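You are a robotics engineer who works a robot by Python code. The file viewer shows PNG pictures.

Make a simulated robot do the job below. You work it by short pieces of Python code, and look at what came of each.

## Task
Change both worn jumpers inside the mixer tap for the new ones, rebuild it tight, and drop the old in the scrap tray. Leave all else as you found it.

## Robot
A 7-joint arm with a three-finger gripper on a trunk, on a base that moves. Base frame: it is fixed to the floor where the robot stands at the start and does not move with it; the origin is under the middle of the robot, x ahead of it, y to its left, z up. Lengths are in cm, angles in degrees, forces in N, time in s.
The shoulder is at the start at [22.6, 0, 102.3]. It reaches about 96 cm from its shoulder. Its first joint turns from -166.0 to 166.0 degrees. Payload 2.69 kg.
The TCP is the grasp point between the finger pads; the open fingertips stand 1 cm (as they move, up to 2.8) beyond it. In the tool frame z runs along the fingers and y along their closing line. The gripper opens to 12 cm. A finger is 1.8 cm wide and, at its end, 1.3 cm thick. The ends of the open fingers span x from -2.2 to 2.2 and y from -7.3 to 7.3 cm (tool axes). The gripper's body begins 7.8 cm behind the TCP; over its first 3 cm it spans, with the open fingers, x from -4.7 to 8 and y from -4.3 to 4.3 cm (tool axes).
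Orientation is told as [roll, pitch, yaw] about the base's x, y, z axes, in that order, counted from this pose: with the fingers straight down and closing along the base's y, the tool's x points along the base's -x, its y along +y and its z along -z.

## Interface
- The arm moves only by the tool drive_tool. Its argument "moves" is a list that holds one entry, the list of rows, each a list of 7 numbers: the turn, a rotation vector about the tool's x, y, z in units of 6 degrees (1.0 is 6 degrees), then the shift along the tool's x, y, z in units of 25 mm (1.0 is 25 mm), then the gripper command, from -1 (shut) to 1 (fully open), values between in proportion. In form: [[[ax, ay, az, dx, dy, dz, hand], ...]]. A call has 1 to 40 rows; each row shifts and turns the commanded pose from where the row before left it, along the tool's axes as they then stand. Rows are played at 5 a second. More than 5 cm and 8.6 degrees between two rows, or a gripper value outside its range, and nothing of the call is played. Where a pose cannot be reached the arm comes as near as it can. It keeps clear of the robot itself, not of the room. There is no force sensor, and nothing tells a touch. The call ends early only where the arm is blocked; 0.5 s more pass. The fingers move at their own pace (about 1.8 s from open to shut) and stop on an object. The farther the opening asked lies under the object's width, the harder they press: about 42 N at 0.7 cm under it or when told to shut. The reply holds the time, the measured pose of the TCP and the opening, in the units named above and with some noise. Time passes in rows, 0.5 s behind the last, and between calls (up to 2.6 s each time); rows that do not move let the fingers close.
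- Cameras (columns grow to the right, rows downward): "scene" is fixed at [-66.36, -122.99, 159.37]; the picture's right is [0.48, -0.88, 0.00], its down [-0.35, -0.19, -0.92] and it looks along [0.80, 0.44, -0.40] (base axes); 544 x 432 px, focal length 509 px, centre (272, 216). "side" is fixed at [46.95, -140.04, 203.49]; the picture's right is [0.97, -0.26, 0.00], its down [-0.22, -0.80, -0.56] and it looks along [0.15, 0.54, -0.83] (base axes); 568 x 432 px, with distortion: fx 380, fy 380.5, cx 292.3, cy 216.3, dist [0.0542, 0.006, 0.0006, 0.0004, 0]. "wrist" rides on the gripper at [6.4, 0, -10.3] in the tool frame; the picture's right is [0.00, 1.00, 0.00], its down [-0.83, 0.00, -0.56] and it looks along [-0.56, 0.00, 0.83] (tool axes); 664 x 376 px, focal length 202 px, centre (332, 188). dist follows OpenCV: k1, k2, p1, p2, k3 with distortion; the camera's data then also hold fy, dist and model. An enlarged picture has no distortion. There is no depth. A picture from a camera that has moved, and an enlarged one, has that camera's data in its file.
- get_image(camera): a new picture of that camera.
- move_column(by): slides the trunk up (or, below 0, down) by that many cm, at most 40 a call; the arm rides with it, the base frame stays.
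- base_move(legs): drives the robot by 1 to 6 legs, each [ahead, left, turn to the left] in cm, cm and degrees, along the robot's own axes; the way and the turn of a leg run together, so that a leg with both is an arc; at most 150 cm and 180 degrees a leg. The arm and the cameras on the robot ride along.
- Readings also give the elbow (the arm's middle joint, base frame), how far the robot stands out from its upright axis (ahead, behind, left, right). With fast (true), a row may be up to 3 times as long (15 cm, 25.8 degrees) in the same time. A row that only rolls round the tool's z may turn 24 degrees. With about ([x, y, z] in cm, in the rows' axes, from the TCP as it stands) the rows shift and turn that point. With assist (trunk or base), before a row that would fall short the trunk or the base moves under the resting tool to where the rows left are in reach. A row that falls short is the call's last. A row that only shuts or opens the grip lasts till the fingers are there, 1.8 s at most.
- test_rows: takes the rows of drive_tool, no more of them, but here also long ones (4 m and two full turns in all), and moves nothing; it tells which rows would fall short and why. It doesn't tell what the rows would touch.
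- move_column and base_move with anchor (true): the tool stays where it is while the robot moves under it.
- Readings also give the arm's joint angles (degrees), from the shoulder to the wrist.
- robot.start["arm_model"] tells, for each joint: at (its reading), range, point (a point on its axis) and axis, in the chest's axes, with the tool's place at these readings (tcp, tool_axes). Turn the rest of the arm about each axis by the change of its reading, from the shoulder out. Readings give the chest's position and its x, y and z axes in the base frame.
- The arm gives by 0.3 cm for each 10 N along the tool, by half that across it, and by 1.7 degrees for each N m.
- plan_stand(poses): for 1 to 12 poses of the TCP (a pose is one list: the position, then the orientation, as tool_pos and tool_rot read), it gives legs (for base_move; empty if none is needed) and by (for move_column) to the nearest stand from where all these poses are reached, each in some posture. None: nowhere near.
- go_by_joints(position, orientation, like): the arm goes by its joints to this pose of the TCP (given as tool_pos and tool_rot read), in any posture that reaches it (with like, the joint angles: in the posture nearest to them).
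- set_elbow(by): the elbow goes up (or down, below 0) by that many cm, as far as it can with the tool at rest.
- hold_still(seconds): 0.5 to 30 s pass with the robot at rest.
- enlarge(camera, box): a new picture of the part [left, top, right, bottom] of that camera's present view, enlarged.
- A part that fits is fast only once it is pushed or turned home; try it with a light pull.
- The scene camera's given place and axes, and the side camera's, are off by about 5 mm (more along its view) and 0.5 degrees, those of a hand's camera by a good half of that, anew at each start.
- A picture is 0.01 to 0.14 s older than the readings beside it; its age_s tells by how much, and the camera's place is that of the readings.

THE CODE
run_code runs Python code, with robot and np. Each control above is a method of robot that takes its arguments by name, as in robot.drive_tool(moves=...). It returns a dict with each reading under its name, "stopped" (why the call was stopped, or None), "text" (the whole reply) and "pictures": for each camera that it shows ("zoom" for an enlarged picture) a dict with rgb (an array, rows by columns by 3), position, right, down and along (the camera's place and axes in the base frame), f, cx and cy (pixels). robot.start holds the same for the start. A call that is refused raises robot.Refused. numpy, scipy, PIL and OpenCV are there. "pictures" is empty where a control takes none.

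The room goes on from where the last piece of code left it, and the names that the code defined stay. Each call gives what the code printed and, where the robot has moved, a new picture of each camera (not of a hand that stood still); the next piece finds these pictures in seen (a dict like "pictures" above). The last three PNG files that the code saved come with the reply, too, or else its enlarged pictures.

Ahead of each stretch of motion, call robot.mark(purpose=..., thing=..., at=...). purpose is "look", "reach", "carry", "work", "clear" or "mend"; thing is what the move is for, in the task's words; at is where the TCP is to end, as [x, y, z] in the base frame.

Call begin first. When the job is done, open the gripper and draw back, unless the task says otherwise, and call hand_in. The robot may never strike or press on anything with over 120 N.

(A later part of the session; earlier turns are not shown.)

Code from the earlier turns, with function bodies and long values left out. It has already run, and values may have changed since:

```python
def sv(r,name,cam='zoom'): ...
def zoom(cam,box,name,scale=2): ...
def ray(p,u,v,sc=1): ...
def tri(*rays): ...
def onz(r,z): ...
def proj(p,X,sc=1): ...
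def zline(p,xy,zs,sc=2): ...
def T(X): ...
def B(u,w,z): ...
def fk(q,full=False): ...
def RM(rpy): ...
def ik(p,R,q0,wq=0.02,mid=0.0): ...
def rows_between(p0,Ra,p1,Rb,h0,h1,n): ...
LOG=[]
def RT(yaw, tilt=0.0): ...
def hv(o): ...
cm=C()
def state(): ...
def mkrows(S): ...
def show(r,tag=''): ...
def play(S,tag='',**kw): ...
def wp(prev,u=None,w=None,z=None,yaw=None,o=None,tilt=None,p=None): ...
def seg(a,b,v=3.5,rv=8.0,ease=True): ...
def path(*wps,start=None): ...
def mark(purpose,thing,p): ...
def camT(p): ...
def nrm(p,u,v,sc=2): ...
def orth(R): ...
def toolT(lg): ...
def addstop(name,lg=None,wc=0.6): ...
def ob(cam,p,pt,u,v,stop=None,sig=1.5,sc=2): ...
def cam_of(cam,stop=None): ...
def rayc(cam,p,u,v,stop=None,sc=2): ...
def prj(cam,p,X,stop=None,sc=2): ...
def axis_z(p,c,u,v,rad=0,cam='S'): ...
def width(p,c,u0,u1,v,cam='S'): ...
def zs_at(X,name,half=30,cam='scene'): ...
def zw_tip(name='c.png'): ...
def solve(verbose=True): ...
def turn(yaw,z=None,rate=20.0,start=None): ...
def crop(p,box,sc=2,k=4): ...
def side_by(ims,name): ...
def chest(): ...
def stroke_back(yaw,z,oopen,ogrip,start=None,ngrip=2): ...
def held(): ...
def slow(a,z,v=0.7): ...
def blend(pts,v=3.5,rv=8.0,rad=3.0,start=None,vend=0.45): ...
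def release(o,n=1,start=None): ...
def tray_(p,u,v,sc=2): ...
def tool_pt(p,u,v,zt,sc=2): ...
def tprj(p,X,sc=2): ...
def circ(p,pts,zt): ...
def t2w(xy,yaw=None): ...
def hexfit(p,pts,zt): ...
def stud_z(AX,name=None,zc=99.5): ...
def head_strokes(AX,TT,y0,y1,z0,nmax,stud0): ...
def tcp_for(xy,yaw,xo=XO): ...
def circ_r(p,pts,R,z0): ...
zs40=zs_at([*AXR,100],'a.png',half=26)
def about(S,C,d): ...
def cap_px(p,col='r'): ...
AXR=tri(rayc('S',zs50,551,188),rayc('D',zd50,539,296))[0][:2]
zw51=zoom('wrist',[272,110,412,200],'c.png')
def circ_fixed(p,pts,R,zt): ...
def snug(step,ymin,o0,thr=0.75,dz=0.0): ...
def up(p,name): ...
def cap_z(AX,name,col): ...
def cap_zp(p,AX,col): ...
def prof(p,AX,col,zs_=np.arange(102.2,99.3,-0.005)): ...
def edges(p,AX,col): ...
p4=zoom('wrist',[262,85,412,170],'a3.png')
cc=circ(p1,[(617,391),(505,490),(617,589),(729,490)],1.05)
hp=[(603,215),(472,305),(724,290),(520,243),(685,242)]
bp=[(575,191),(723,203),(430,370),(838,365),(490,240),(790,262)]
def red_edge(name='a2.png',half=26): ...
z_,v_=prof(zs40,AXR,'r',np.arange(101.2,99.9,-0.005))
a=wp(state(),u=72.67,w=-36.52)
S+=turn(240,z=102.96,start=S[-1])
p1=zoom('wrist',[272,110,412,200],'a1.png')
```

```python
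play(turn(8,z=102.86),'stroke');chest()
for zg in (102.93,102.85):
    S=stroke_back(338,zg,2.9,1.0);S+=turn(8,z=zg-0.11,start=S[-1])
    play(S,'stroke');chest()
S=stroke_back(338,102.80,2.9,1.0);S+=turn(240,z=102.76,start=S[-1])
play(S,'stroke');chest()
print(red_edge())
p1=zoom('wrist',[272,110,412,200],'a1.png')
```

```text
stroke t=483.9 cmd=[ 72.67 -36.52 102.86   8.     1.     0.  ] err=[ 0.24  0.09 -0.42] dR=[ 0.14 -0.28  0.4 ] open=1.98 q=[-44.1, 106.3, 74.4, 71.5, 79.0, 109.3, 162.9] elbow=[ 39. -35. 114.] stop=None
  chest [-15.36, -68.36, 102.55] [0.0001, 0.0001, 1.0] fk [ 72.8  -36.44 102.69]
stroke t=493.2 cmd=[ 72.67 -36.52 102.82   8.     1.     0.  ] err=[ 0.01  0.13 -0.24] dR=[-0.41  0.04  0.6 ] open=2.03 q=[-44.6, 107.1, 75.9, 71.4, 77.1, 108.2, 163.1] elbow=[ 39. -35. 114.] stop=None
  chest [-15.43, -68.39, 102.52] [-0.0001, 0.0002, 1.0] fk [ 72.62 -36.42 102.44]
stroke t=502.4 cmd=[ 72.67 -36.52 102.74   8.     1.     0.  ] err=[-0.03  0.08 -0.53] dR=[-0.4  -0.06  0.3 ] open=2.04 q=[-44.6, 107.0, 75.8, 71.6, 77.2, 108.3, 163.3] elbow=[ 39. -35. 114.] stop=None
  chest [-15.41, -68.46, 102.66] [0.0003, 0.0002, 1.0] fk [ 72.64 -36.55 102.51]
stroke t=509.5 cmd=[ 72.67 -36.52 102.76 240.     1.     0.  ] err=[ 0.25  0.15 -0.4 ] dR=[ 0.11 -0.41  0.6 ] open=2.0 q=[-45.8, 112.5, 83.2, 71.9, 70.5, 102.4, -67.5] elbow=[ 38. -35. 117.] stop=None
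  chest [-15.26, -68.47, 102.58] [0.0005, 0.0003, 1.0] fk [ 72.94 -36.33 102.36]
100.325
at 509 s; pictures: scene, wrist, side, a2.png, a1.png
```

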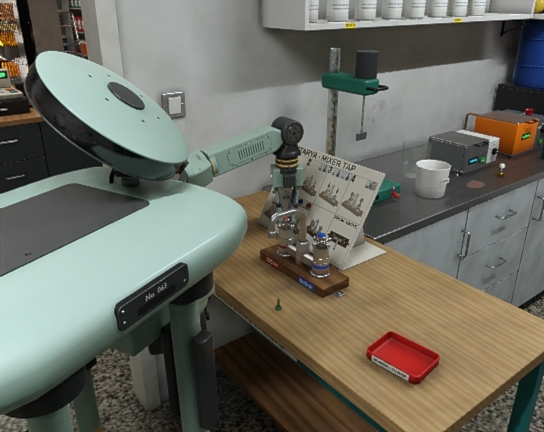

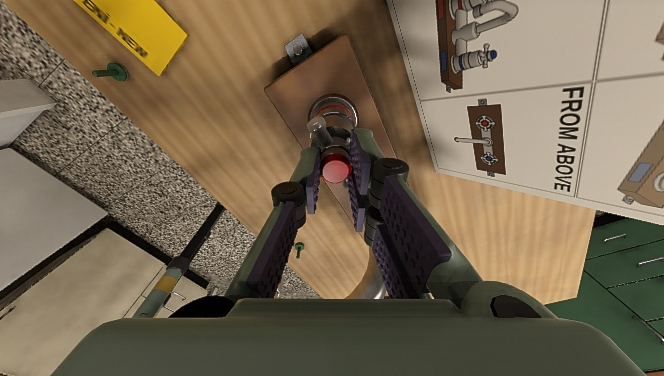

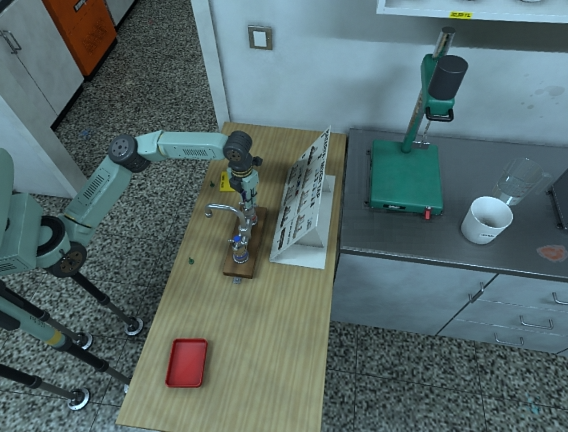

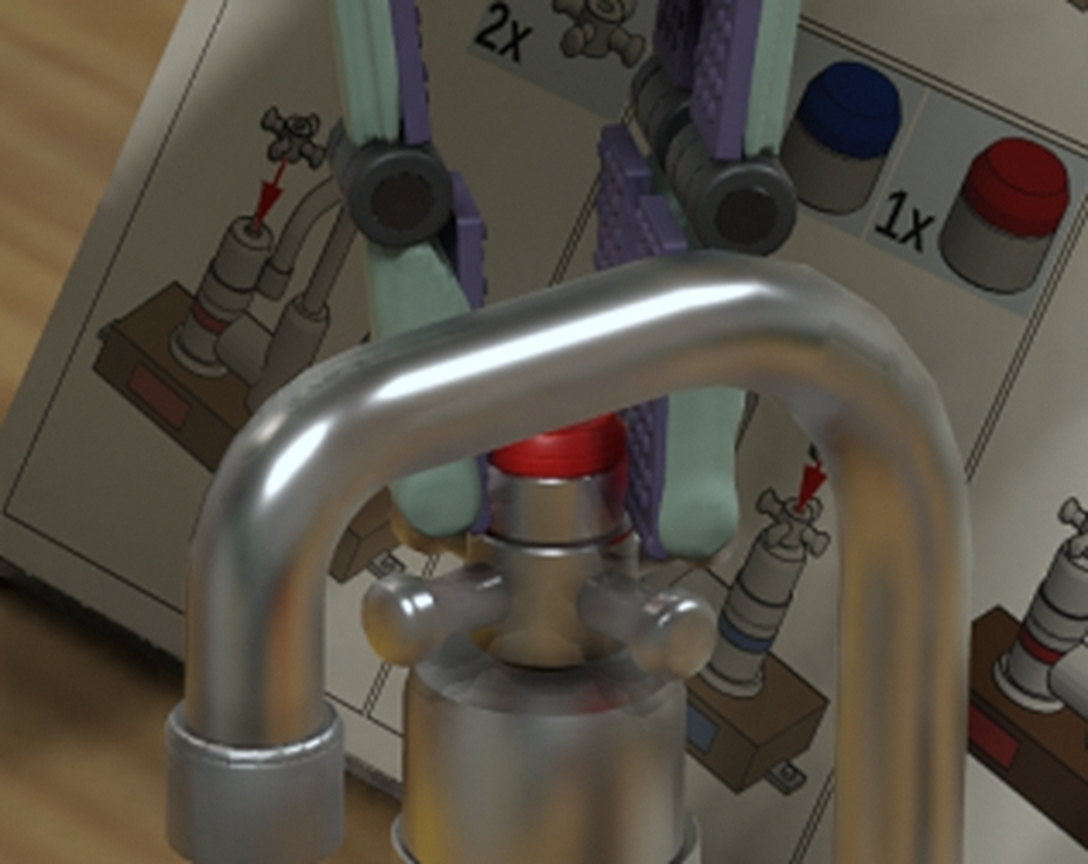

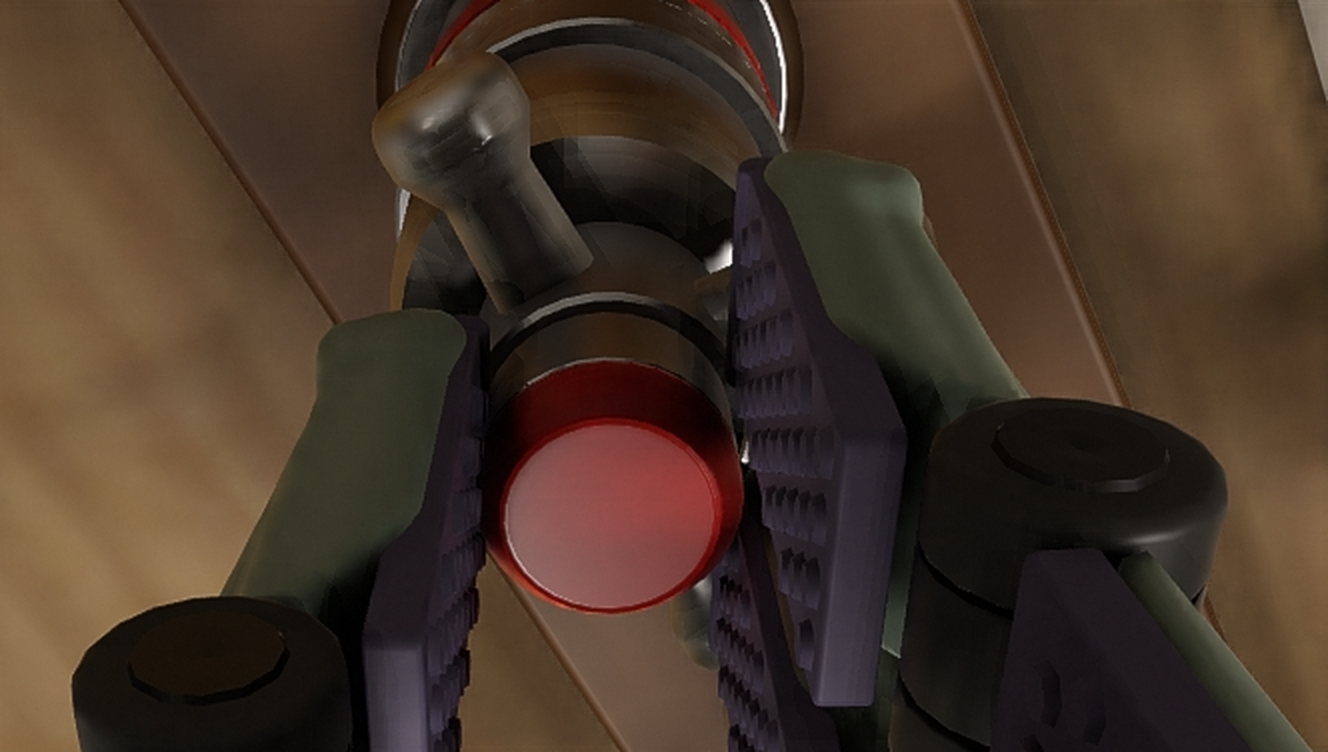

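```python
a=wp(state(),u=72.62,w=-36.58,z=102.72)
play(seg(state(),wp(a,yaw=160),rv=8.3) if False else [a]+turn(160,z=102.70,start=a),'screw');chest()
for y in (146,132,118,104,90):
    play(turn(y,rate=7),'nip')
chest()
p1=zoom('wrist',[272,110,412,200],'a1.png')
p3=zs_at([*AXR,100.8],'a2.png',half=14,cam='side')
```

```text
screw t=511.0 cmd=[ 72.62 -36.58 102.7  160.     1.     0.  ] err=[ 0.26  0.1  -0.35] dR=[-0.04 -0.41  0.5 ] open=2.0 q=[-44.9, 108.3, 77.6, 71.8, 75.8, 106.5, 11.2] elbow=[ 38. -35. 114.] stop=None
  chest [-15.24, -68.49, 102.58] [0.0008, 0.0001, 1.0] fk [ 73.03 -36.51 102.34]
nip t=511.9 cmd=[ 72.62 -36.58 102.7  146.     1.     0.  ] err=[ 0.24  0.06 -0.35] dR=[-0.08 -0.31  0.6 ] open=2.0 q=[-44.8, 107.7, 76.8, 71.9, 76.6, 107.1, 24.9] elbow=[ 38. -35. 114.] stop=None
nip t=512.8 cmd=[ 72.62 -36.58 102.7  132.     1.     0.  ] err=[ 0.15  0.05 -0.46] dR=[-0.09 -0.35  0.5 ] open=2.0 q=[-44.7, 107.2, 76.1, 72.0, 77.3, 107.6, 38.7] elbow=[ 39. -35. 114.] stop=None
nip t=513.7 cmd=[ 72.62 -36.58 102.7  118.     1.     0.  ] err=[ 0.13  0.03 -0.47] dR=[-0.03 -0.36  0.9 ] open=2.0 q=[-45.1, 108.5, 77.6, 72.1, 75.6, 106.5, 52.6] elbow=[ 39. -35. 115.] stop=None
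nip t=514.5 cmd=[ 72.62 -36.58 102.7  104.     1.     0.  ] err=[ 0.17 -0.01 -0.41] dR=[ 0.03 -0.51  0.9 ] open=1.97 q=[-45.0, 107.8, 76.8, 72.2, 76.6, 106.9, 66.5] elbow=[ 38. -35. 114.] stop=None
nip t=515.4 cmd=[ 72.62 -36.58 102.7   90.     1.     0.  ] err=[ 0.19 -0.   -0.42] dR=[ 0.2 -0.5  0.9] open=1.97 q=[-44.9, 107.3, 76.0, 72.4, 77.5, 107.5, 80.3] elbow=[ 38. -35. 114.] stop=None
  chest [-15.31, -68.36, 102.34] [0.0007, 0.0002, 1.0] fk [ 72.81 -36.43 102.19]
at 515 s; pictures: scene, wrist, side, a1.png, a2.png
```

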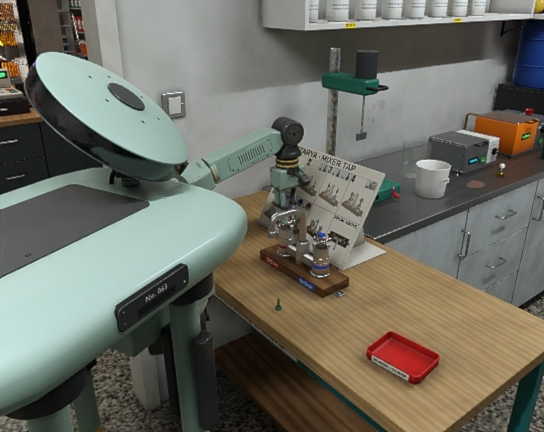

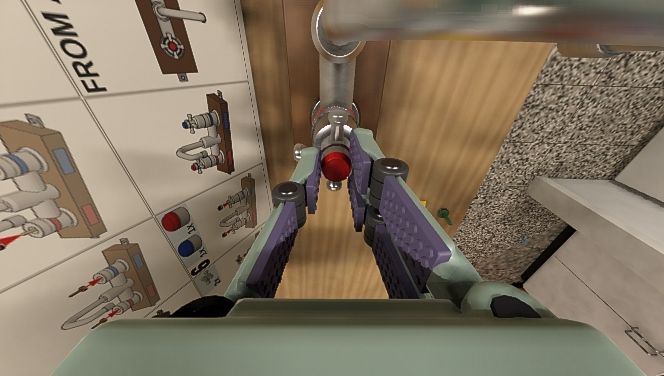

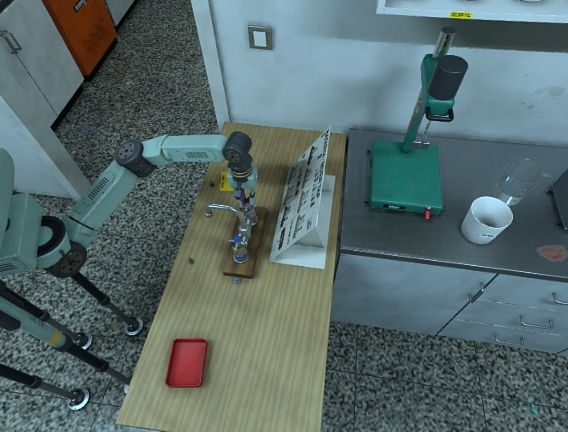

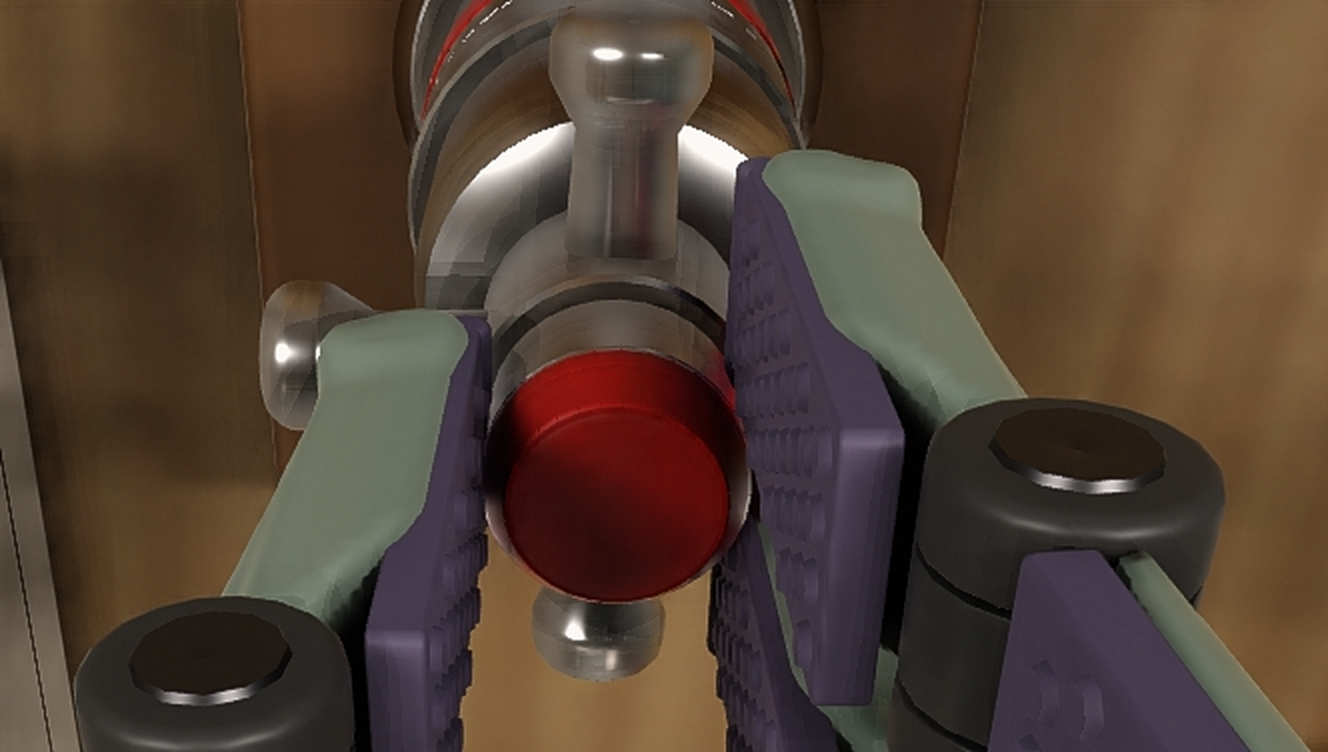

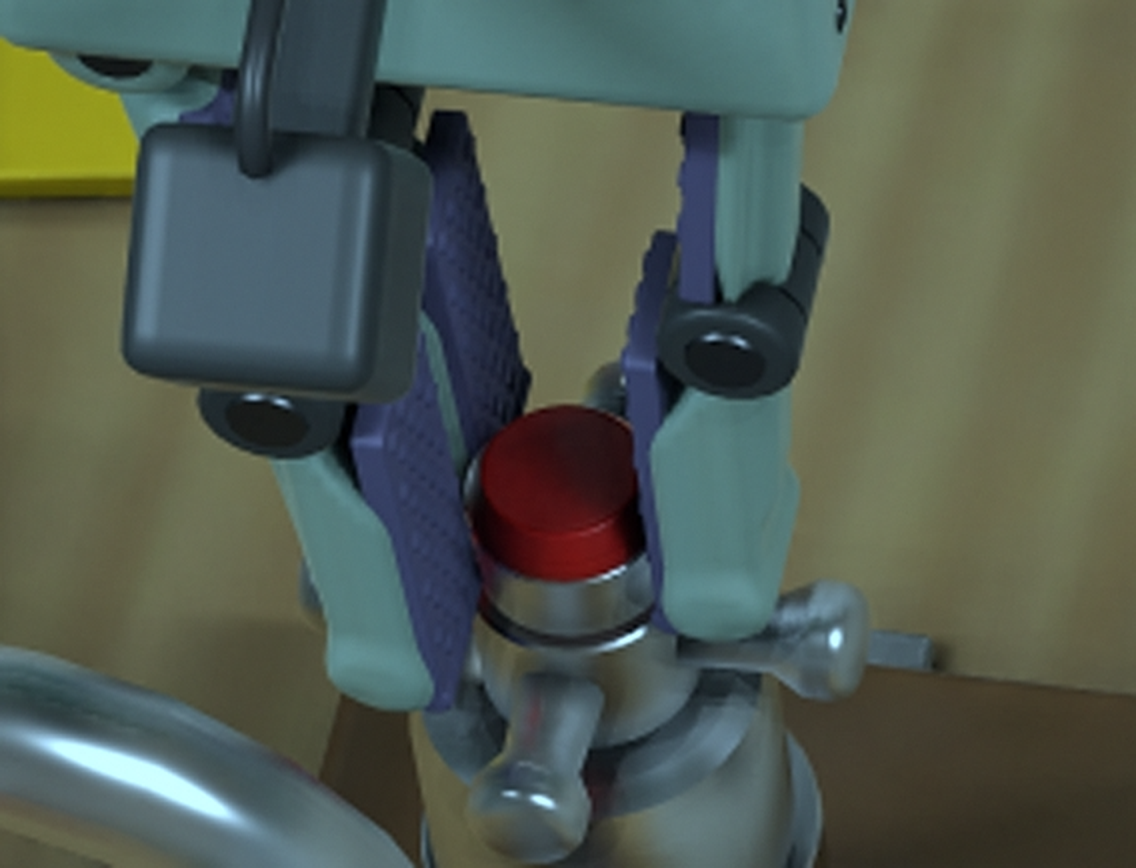

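```python
a=wp(state(),z=102.5)
play([a]+turn(74,rate=8,start=a),'nip');chest()
play(turn(58,rate=8),'nip');chest()
print(red_edge())
p1=zoom('wrist',[272,110,412,200],'a1.png')
```

```text
nip t=516.7 cmd=[ 72.62 -36.58 102.5   74.     1.     0.  ] err=[ 0.16 -0.01 -0.26] dR=[ 0.22 -0.69  0.9 ] open=1.97 q=[-45.3, 109.0, 78.2, 72.3, 75.2, 105.9, 96.8] elbow=[ 38. -35. 115.] stop=None
  chest [-15.3, -68.33, 102.28] [0.0002, 0.0002, 1.0] fk [ 72.79 -36.39 102.22]
nip t=517.6 cmd=[ 72.62 -36.58 102.5   58.     1.     0.  ] err=[ 0.05 -0.02 -0.4 ] dR=[0.27 0.07 1.1 ] open=2.04 q=[-44.8, 108.3, 77.4, 72.0, 76.0, 107.1, 112.4] elbow=[ 38. -35. 115.] stop=None
  chest [-15.33, -68.35, 102.3] [-0.0001, 0.0, 1.0] fk [ 72.73 -36.56 102.22]
100.305
at 518 s; pictures: scene, wrist, side, a2.png, a1.png
```

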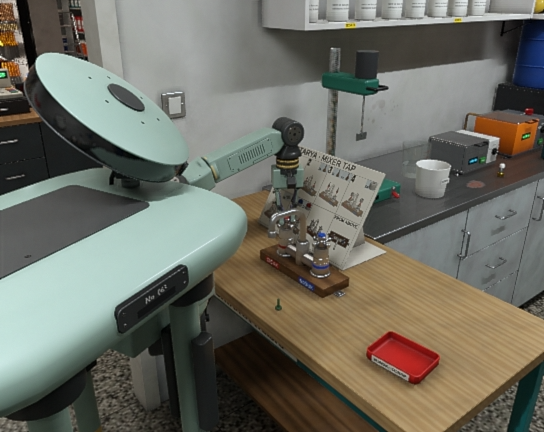

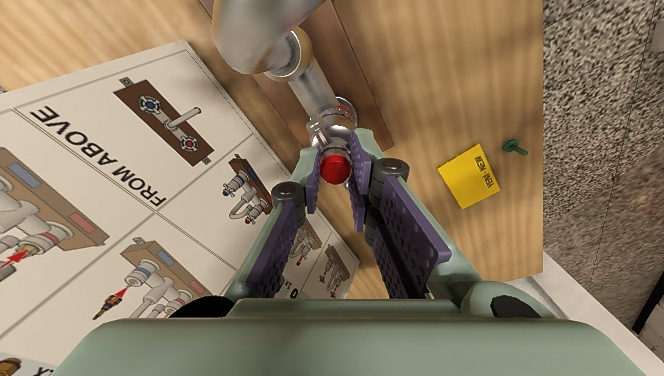

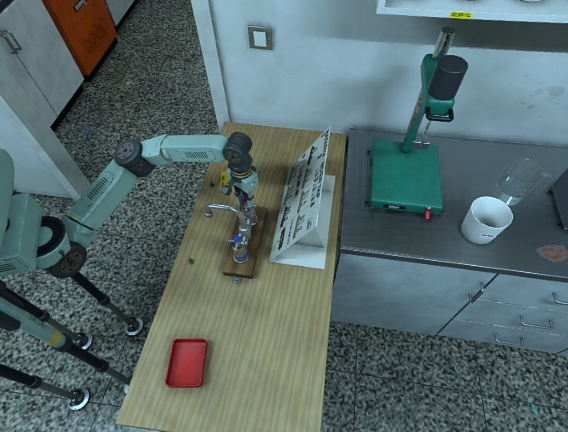

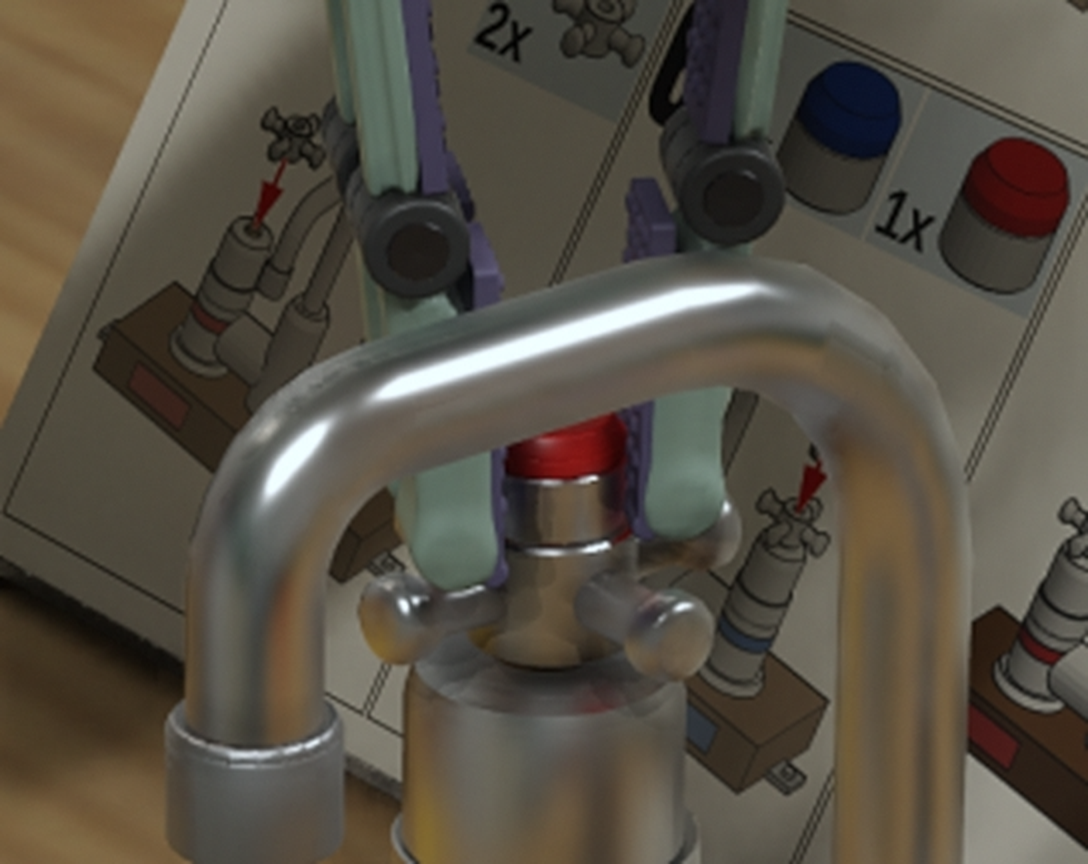

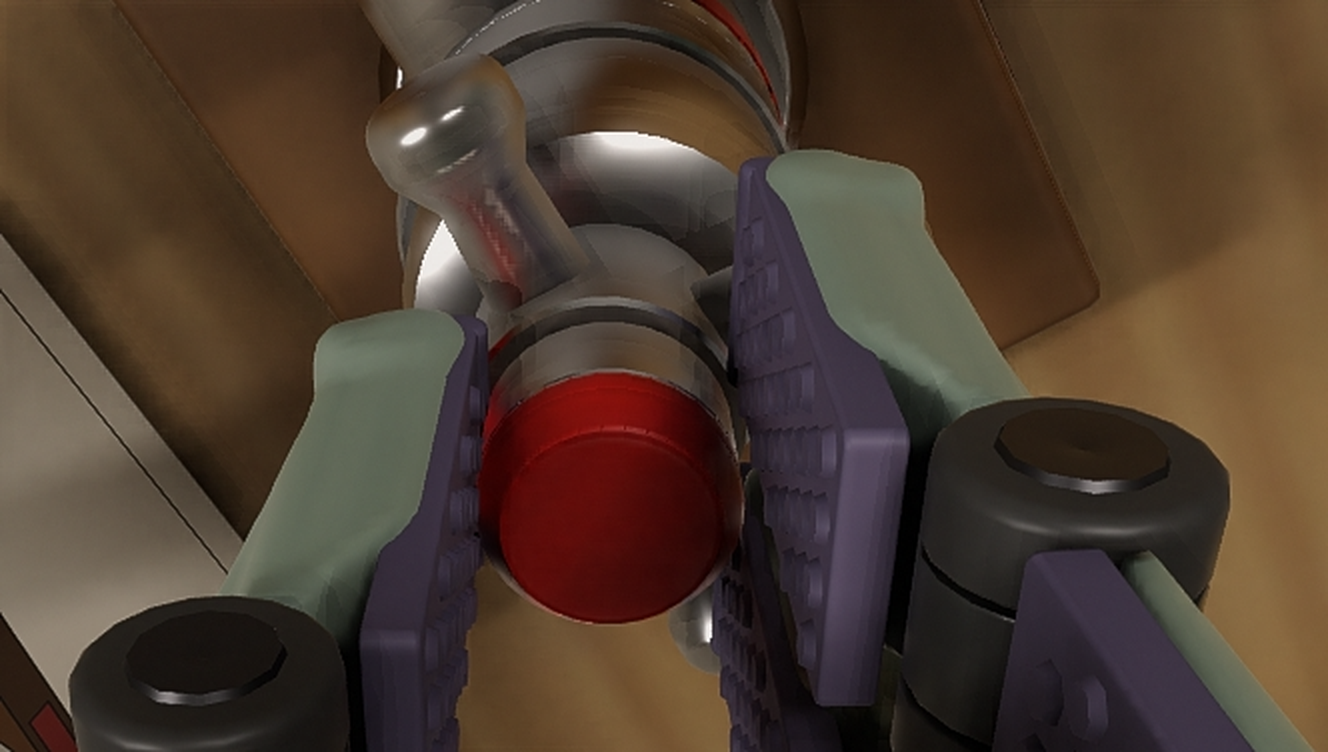

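```python
pa=zs_at([54.1,-20.85,87.5],'a0.png',half=14,cam='side')
pb=zs_at([55.65,-54.6,87.5],'a1.png',half=14,cam='side')
pt=zs_at([64.4,-87,87.5],'a2.png',half=40,cam='side')
for nm,p,X in [('oldR',pa,[54.1,-20.85]),('oldB',pb,[55.65,-54.6])]:
    print(nm,prj('D',p,np.array([[*X,86.9],[*X,89.45]])).round(0))
print(prj('D',pt,np.array([[64.4,-87,86.7],[64.4,-84.8,86.7],[64.4,-89.2,86.7]])).round(0))
```

```text
oldR [[561. 546.]
 [524. 414.]]
oldB [[597. 559.]
 [543. 447.]]
[[591. 486.]
 [621. 379.]
 [561. 595.]]
at 518 s; pictures: a0.png, a1.png, a2.png
```

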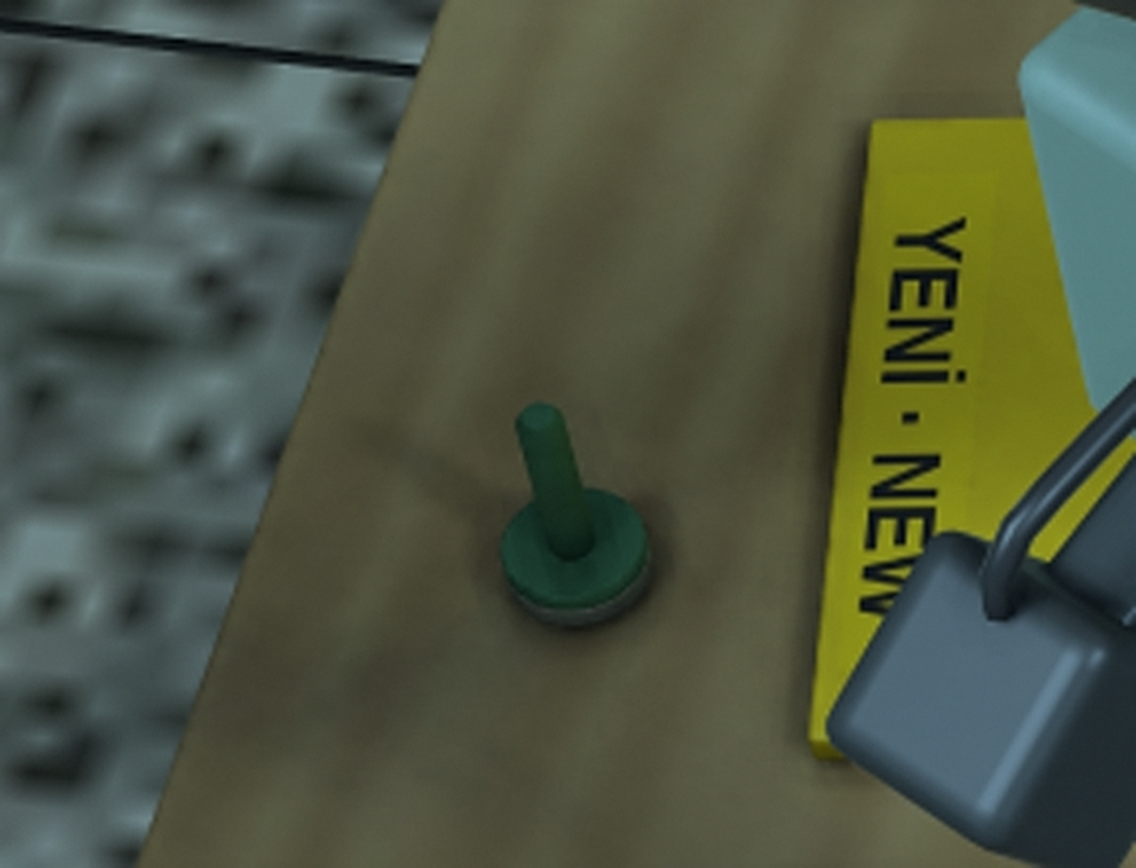

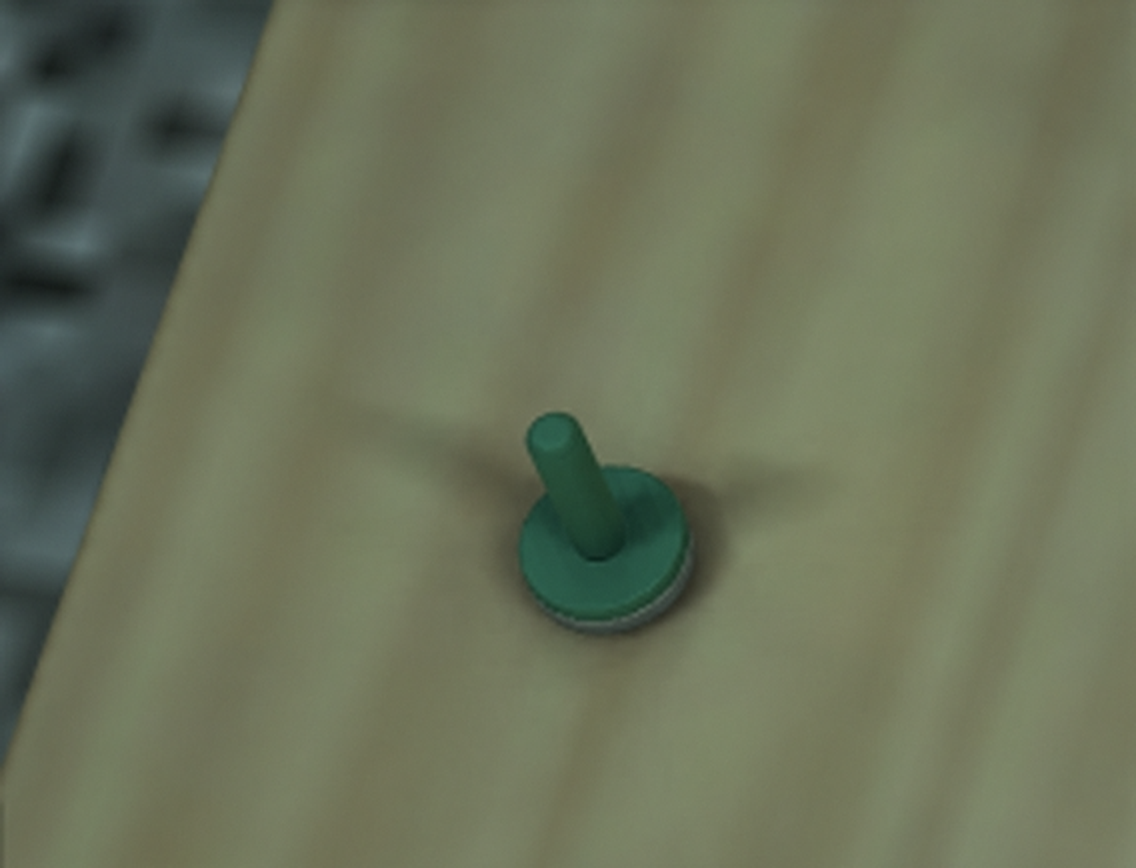

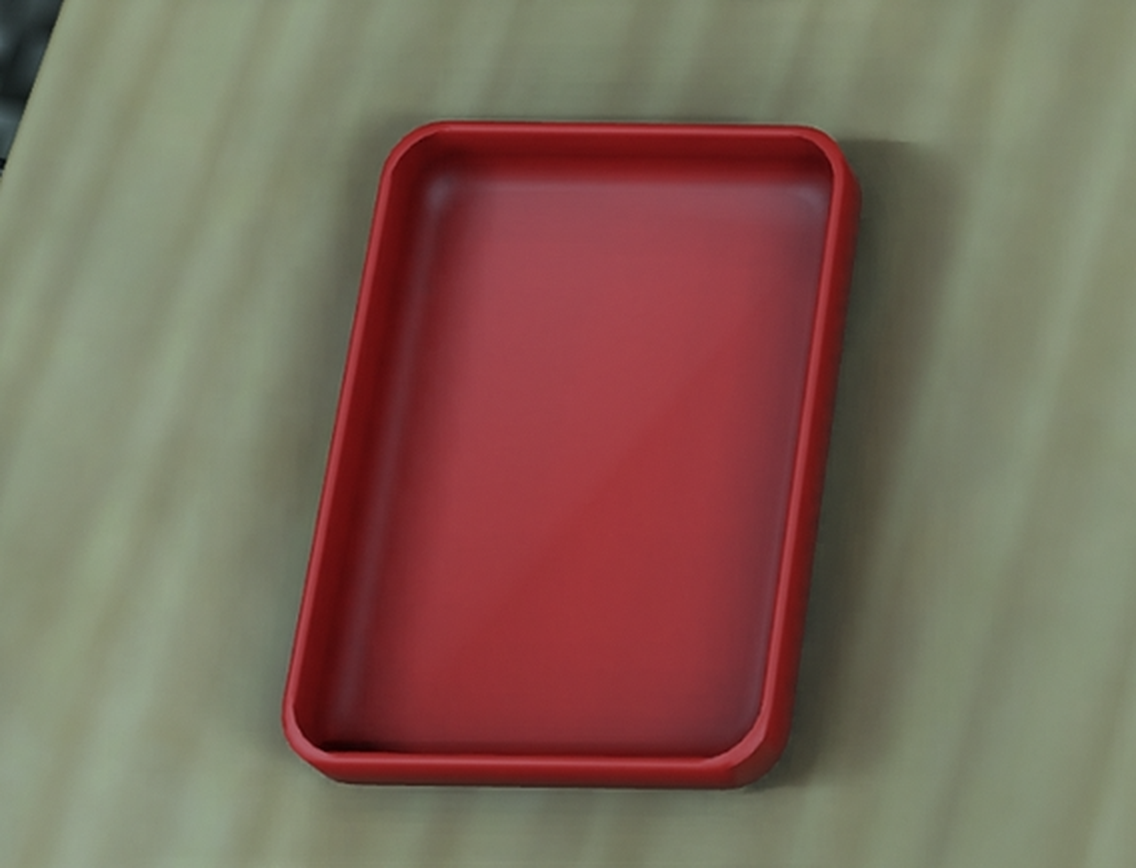

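```python
def on_z(p,u,v,z,cam='D'):
    o,d=rayc(cam,p,u,v);return (o+d*(z-o[2])/d[2])[:2]
JR=on_z(pa,574,548,87.05);JB=on_z(pb,604,543,87.05)
print(JR,on_z(pa,540,418,89.45),JB,on_z(pb,552,434,89.45))
print('tray floor centre',on_z(pt,590,462,86.7),[on_z(pt,*q,88.6).round(1) for q in [(410,128),(845,135),(765,765),(288,755)]])
mark('clear','red cap',[cm.p[0],cm.p[1],105])
play(release(3.0,2),'open')
t_=tcp_for(JR,58,0.68)
mark('reach','old jumper of the hot side',[*t_,90.1])
S=blend([dict(z=105.8),dict(u=66,w=-30.5,z=104.5,o=2.2),dict(u=t_[0],w=t_[1],z=96),dict(z=90.2)],v=3.6,rad=2.5)
print(np.array(S).round(1)[:,:5])
print(robot.test_rows(moves=[mkrows(S)])['text'][:300])
play(S,'jump_pre')
p1=zoom('wrist',[287,110,387,180],'a1.png')
p2=zs_at([*AXR,98.5],'a2.png',half=30)
up(zw51,'a0.png')
```

```text
[ 54.32 -20.97] [ 54.31 -20.89] [ 55.73 -54.48] [ 55.7  -54.44]
tray floor centre [ 64.24 -86.54] [array([ 59. , -80.8]), array([ 68.3, -79.6]), array([ 70. , -92.1]), array([ 60.4, -93.2])]
open t=518.3 cmd=[ 72.62 -36.58 102.5   58.     3.     0.  ] err=[ 0.1  -0.03 -0.34] dR=[ 0.39 -0.13  0.5 ] open=3.05 q=[-44.9, 108.2, 77.4, 72.2, 76.1, 107.0, 112.9] elbow=[ 38. -35. 114.] stop=None
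[[ 72.6 -36.6 104.1  58.    3. ]
 [ 70.8 -34.9 105.4  58.    2.2]
 [ 68.2 -32.6 104.9  58.    2.2]
 [ 65.8 -30.3 104.1  58.    2.2]
 [ 63.5 -28.2 102.6  58.    2.2]
 [ 61.2 -26.2 100.9  58.    2.2]
 [ 59.  -24.2  99.2  58.    2.2]
 [ 56.7 -22.2  97.5  58.    2.2]
 [ 54.9 -20.6  95.2  58.    2.2]
 [ 54.7 -20.4  91.8  58.    2.2]
 [ 54.7 -20.4  90.2  58.    2.2]]
every row is in reach
jump_pre t=520.9 cmd=[ 54.68 -20.39  90.2   58.     2.2    0.  ] err=[-0.18 -0.5  -0.56] dR=[-0.03  0.14  0.6 ] open=2.24 q=[-76.8, 98.5, 82.5, 90.3, 81.4, 97.5, 129.7] elbow=[ 20. -29. 108.] stop=None
at 521 s; pictures: scene, wrist, side, a1.png, a2.png, a0.png
```

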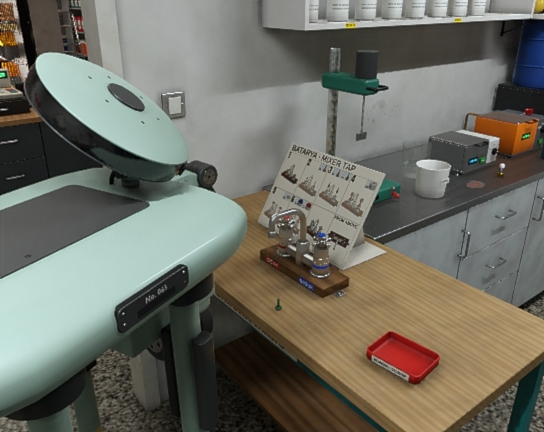

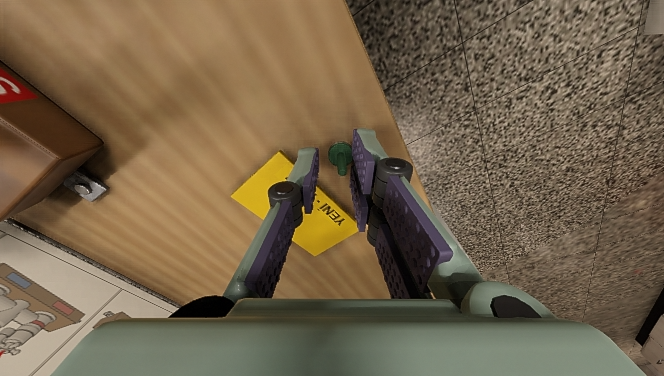

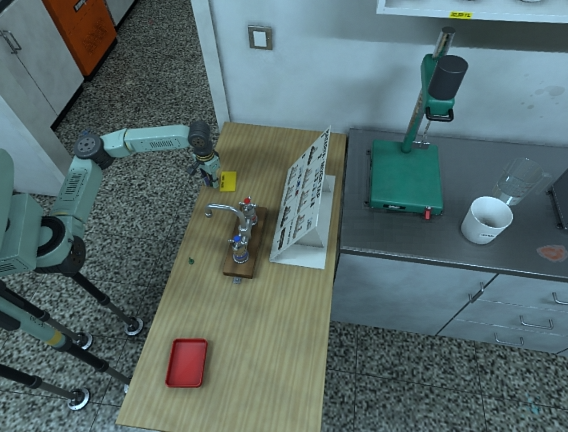

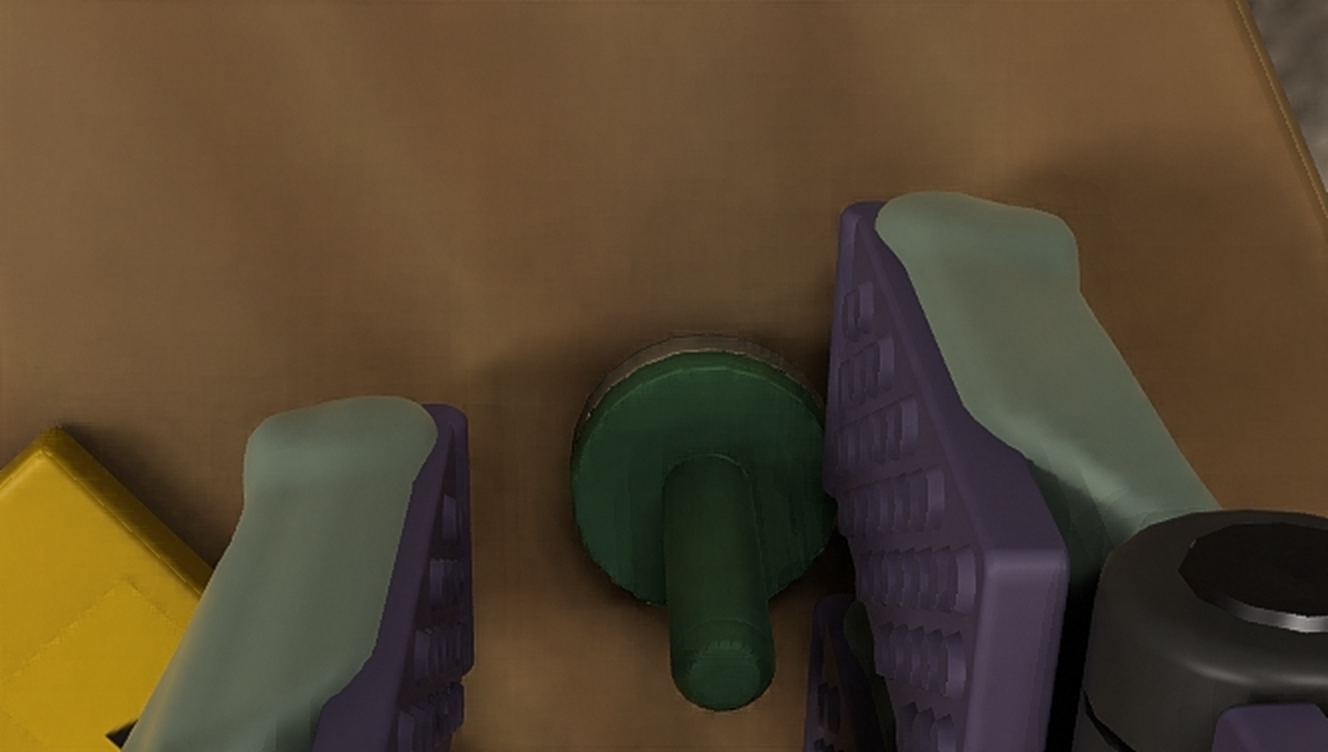

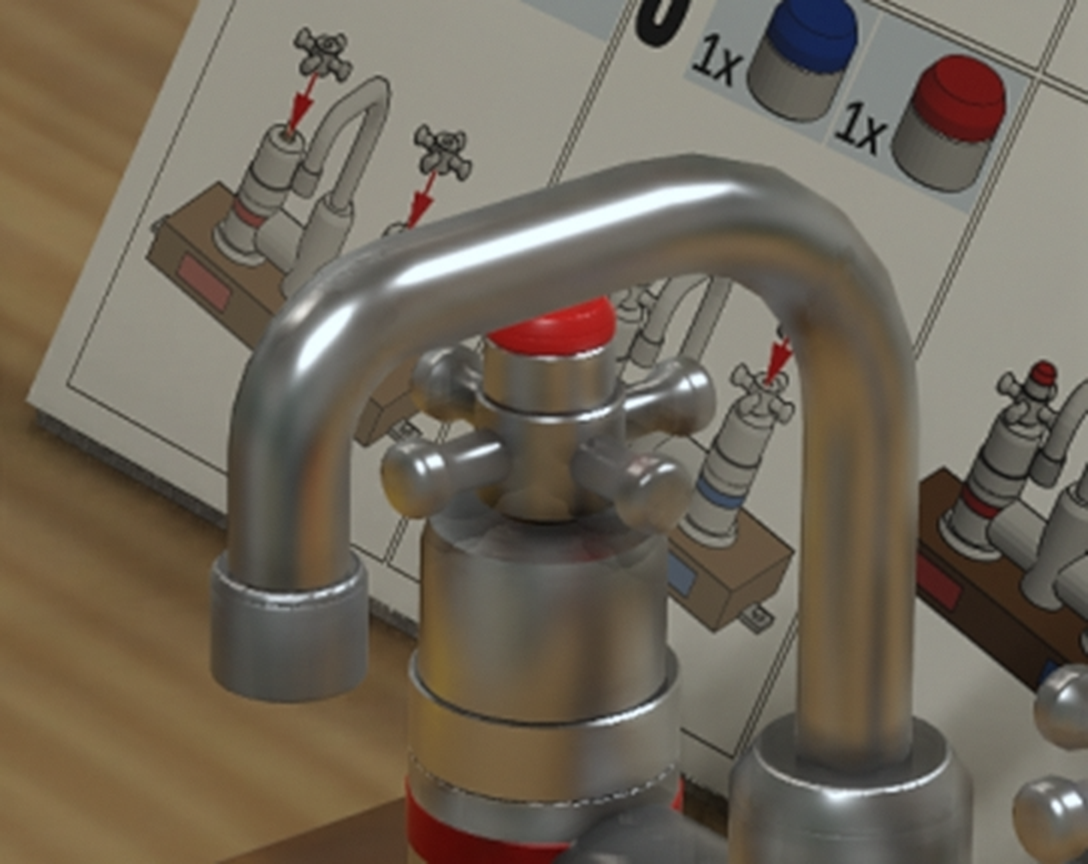

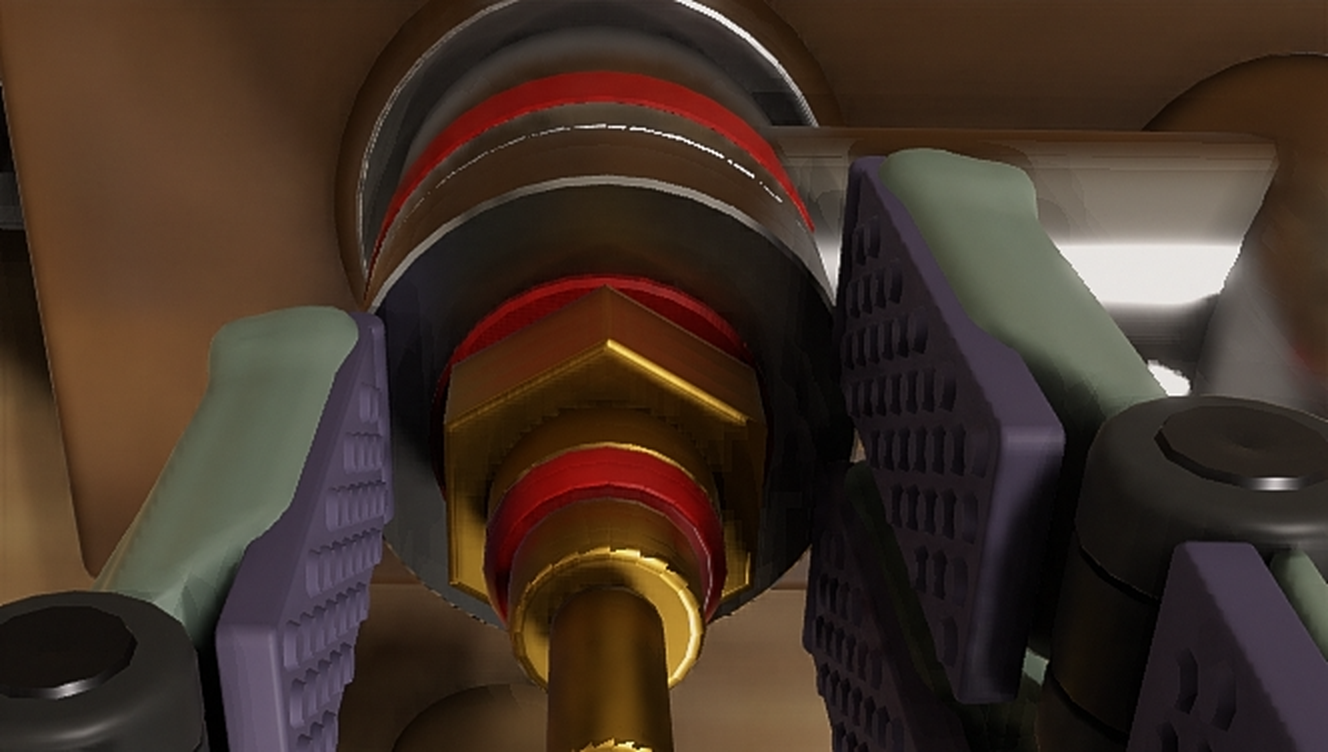

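```python
zt=LOG[-1]['p'][2]
c1=tool_pt(p1,722,676,zt-89.45)[:2];c2=tool_pt(p1,703,480,zt-87.05)[:2];print(c1,c2)
c=(c1+c2)/2
d=t2w([c[0]-0.66,c[1]-0.03]);a=wp(state(),u=cm.p[0]+d[0],w=cm.p[1]+d[1],z=90.5)
play([a,a,wp(a,o=0.0),wp(a,o=0.0)],'grip')
p1=zoom('wrist',[287,110,387,180],'a1.png')
```

```text
[0.2  0.39] [0.3  0.37]
grip t=522.6 cmd=[ 54.6  -19.86  90.5   58.     0.     0.  ] err=[-0.04 -0.24 -0.53] dR=[-0.09  0.05  0.6 ] open=0.6 q=[-76.5, 98.6, 82.5, 88.7, 81.4, 97.7, 130.9] elbow=[ 20. -30. 108.] stop=None
at 523 s; pictures: scene, wrist, side, a1.png
```

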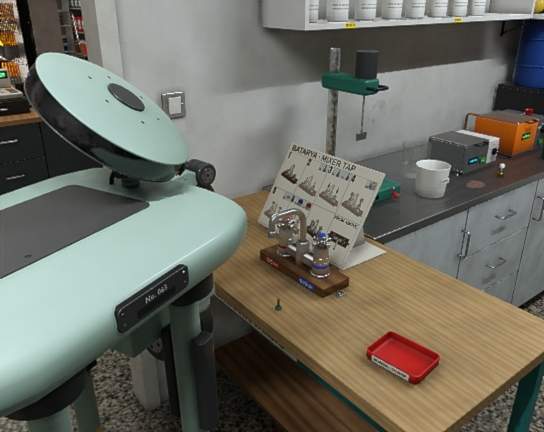

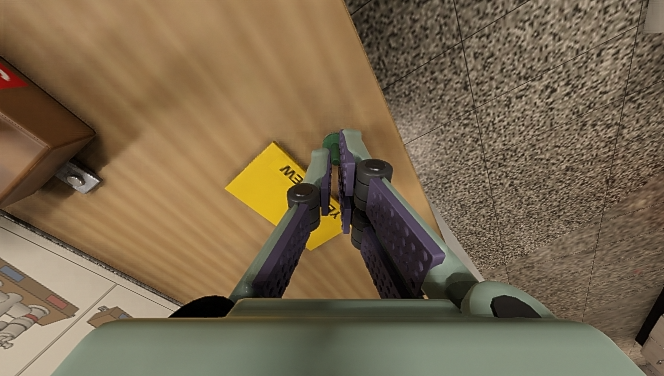

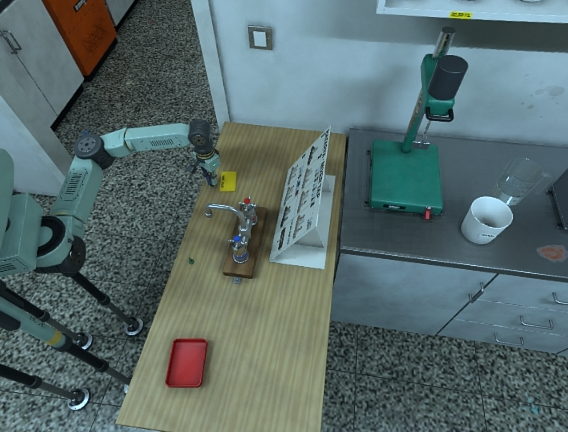

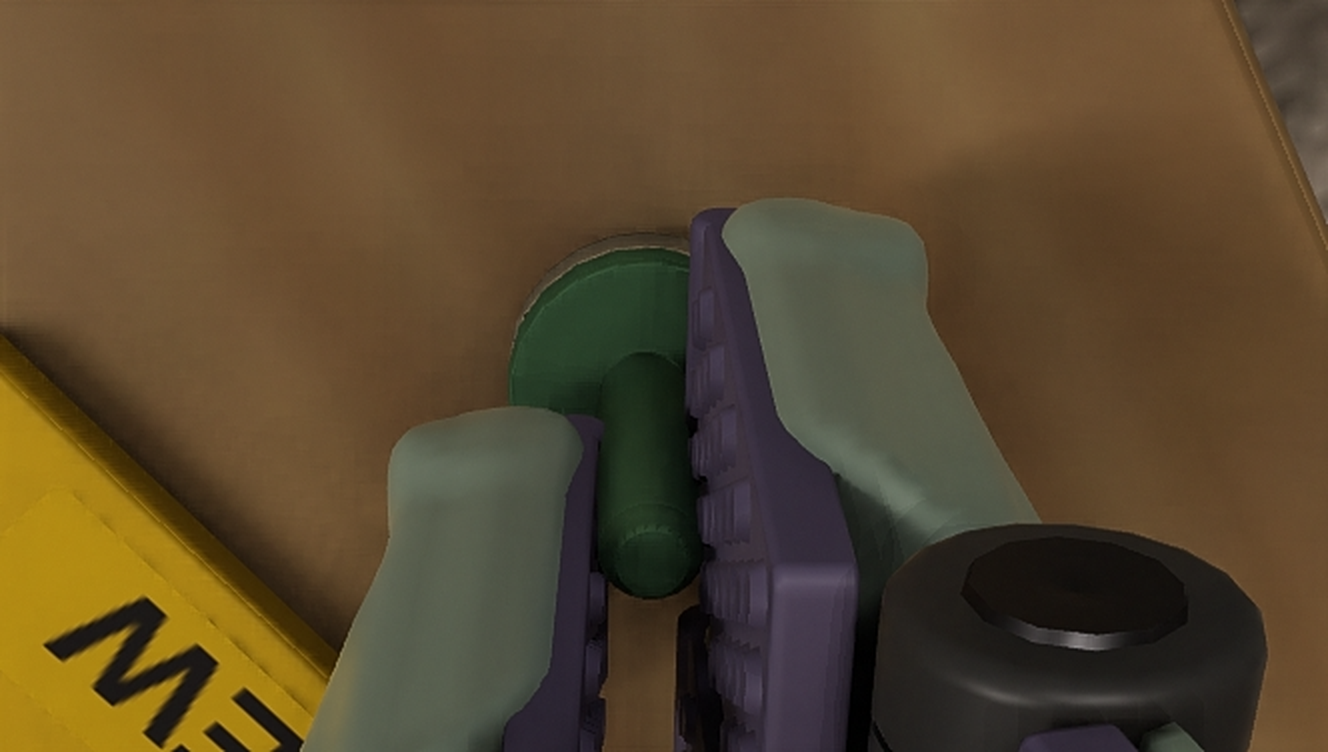

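```python
print(tool_pt(p1,650,562,0.52)[:2])
t_=tcp_for([65.0,-89.0],58,0.75)
mark('carry','old jumper of the hot side, to the scrap tray',[*t_,90.8])
S=blend([dict(z=97),dict(u=54.0,w=-34,z=101.6),dict(u=54.0,w=-53,z=101.6),dict(u=t_[0],w=t_[1],z=97.5),dict(z=91.2)],v=4.0,rad=4.0)
print(np.array(S).round(1)[:,:4])
print(robot.test_rows(moves=[mkrows(S)])['text'][:300])
play(S,'tray')
p1=zoom('wrist',[252,95,422,200],'a1.png')
p2=zs_at([64.6,-87,88],'a2.png',half=45)
```

```text
[ 0.74 -0.01]
[[ 54.6 -19.9  92.3  58. ]
 [ 54.6 -20.4  96.1  58. ]
 [ 54.4 -23.6  98.2  58. ]
 [ 54.3 -27.4  99.4  58. ]
 [ 54.1 -31.1 100.6  58. ]
 [ 54.  -34.9 101.4  58. ]
 [ 54.  -38.8 101.6  58. ]
 [ 54.  -42.8 101.6  58. ]
 [ 54.  -46.7 101.6  58. ]
 [ 54.1 -50.6 101.6  58. ]
 [ 54.6 -54.5 101.4  58. ]
 [ 55.7 -58.2 101.   58. ]
 [ 56.9 -61.9 100.6  58. ]
 [ 58.1 -65.6 100.1  58. ]
 [ 59.3 -69.3  99.7  58. ]
 [ 60.5 -73.1  99.3  58. ]
 [ 61.7 -76.8  98.8  58. ]
 [ 62.9 -80.5  98.4  58. ]
 [ 64.1 -84.2  98.   58. ]
 [ 65.2 -87.6  96.7  58. ]
 [ 65.4 -88.4  93.   58. ]
 [ 65.4 -88.4  91.2  58. ]]
every row is in reach
tray t=527.4 cmd=[ 65.4  -88.36  91.2   58.     0.     0.  ] err=[ 0.78 -0.19 -0.46] dR=[-0.17  0.11  0.6 ] open=0.6 q=[-1.7, 107.4, 86.5, 101.3, 72.1, 89.8, 44.1] elbow=[ 55. -54. 113.] stop=None
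at 527 s; pictures: scene, wrist, side, a1.png, a2.png
```

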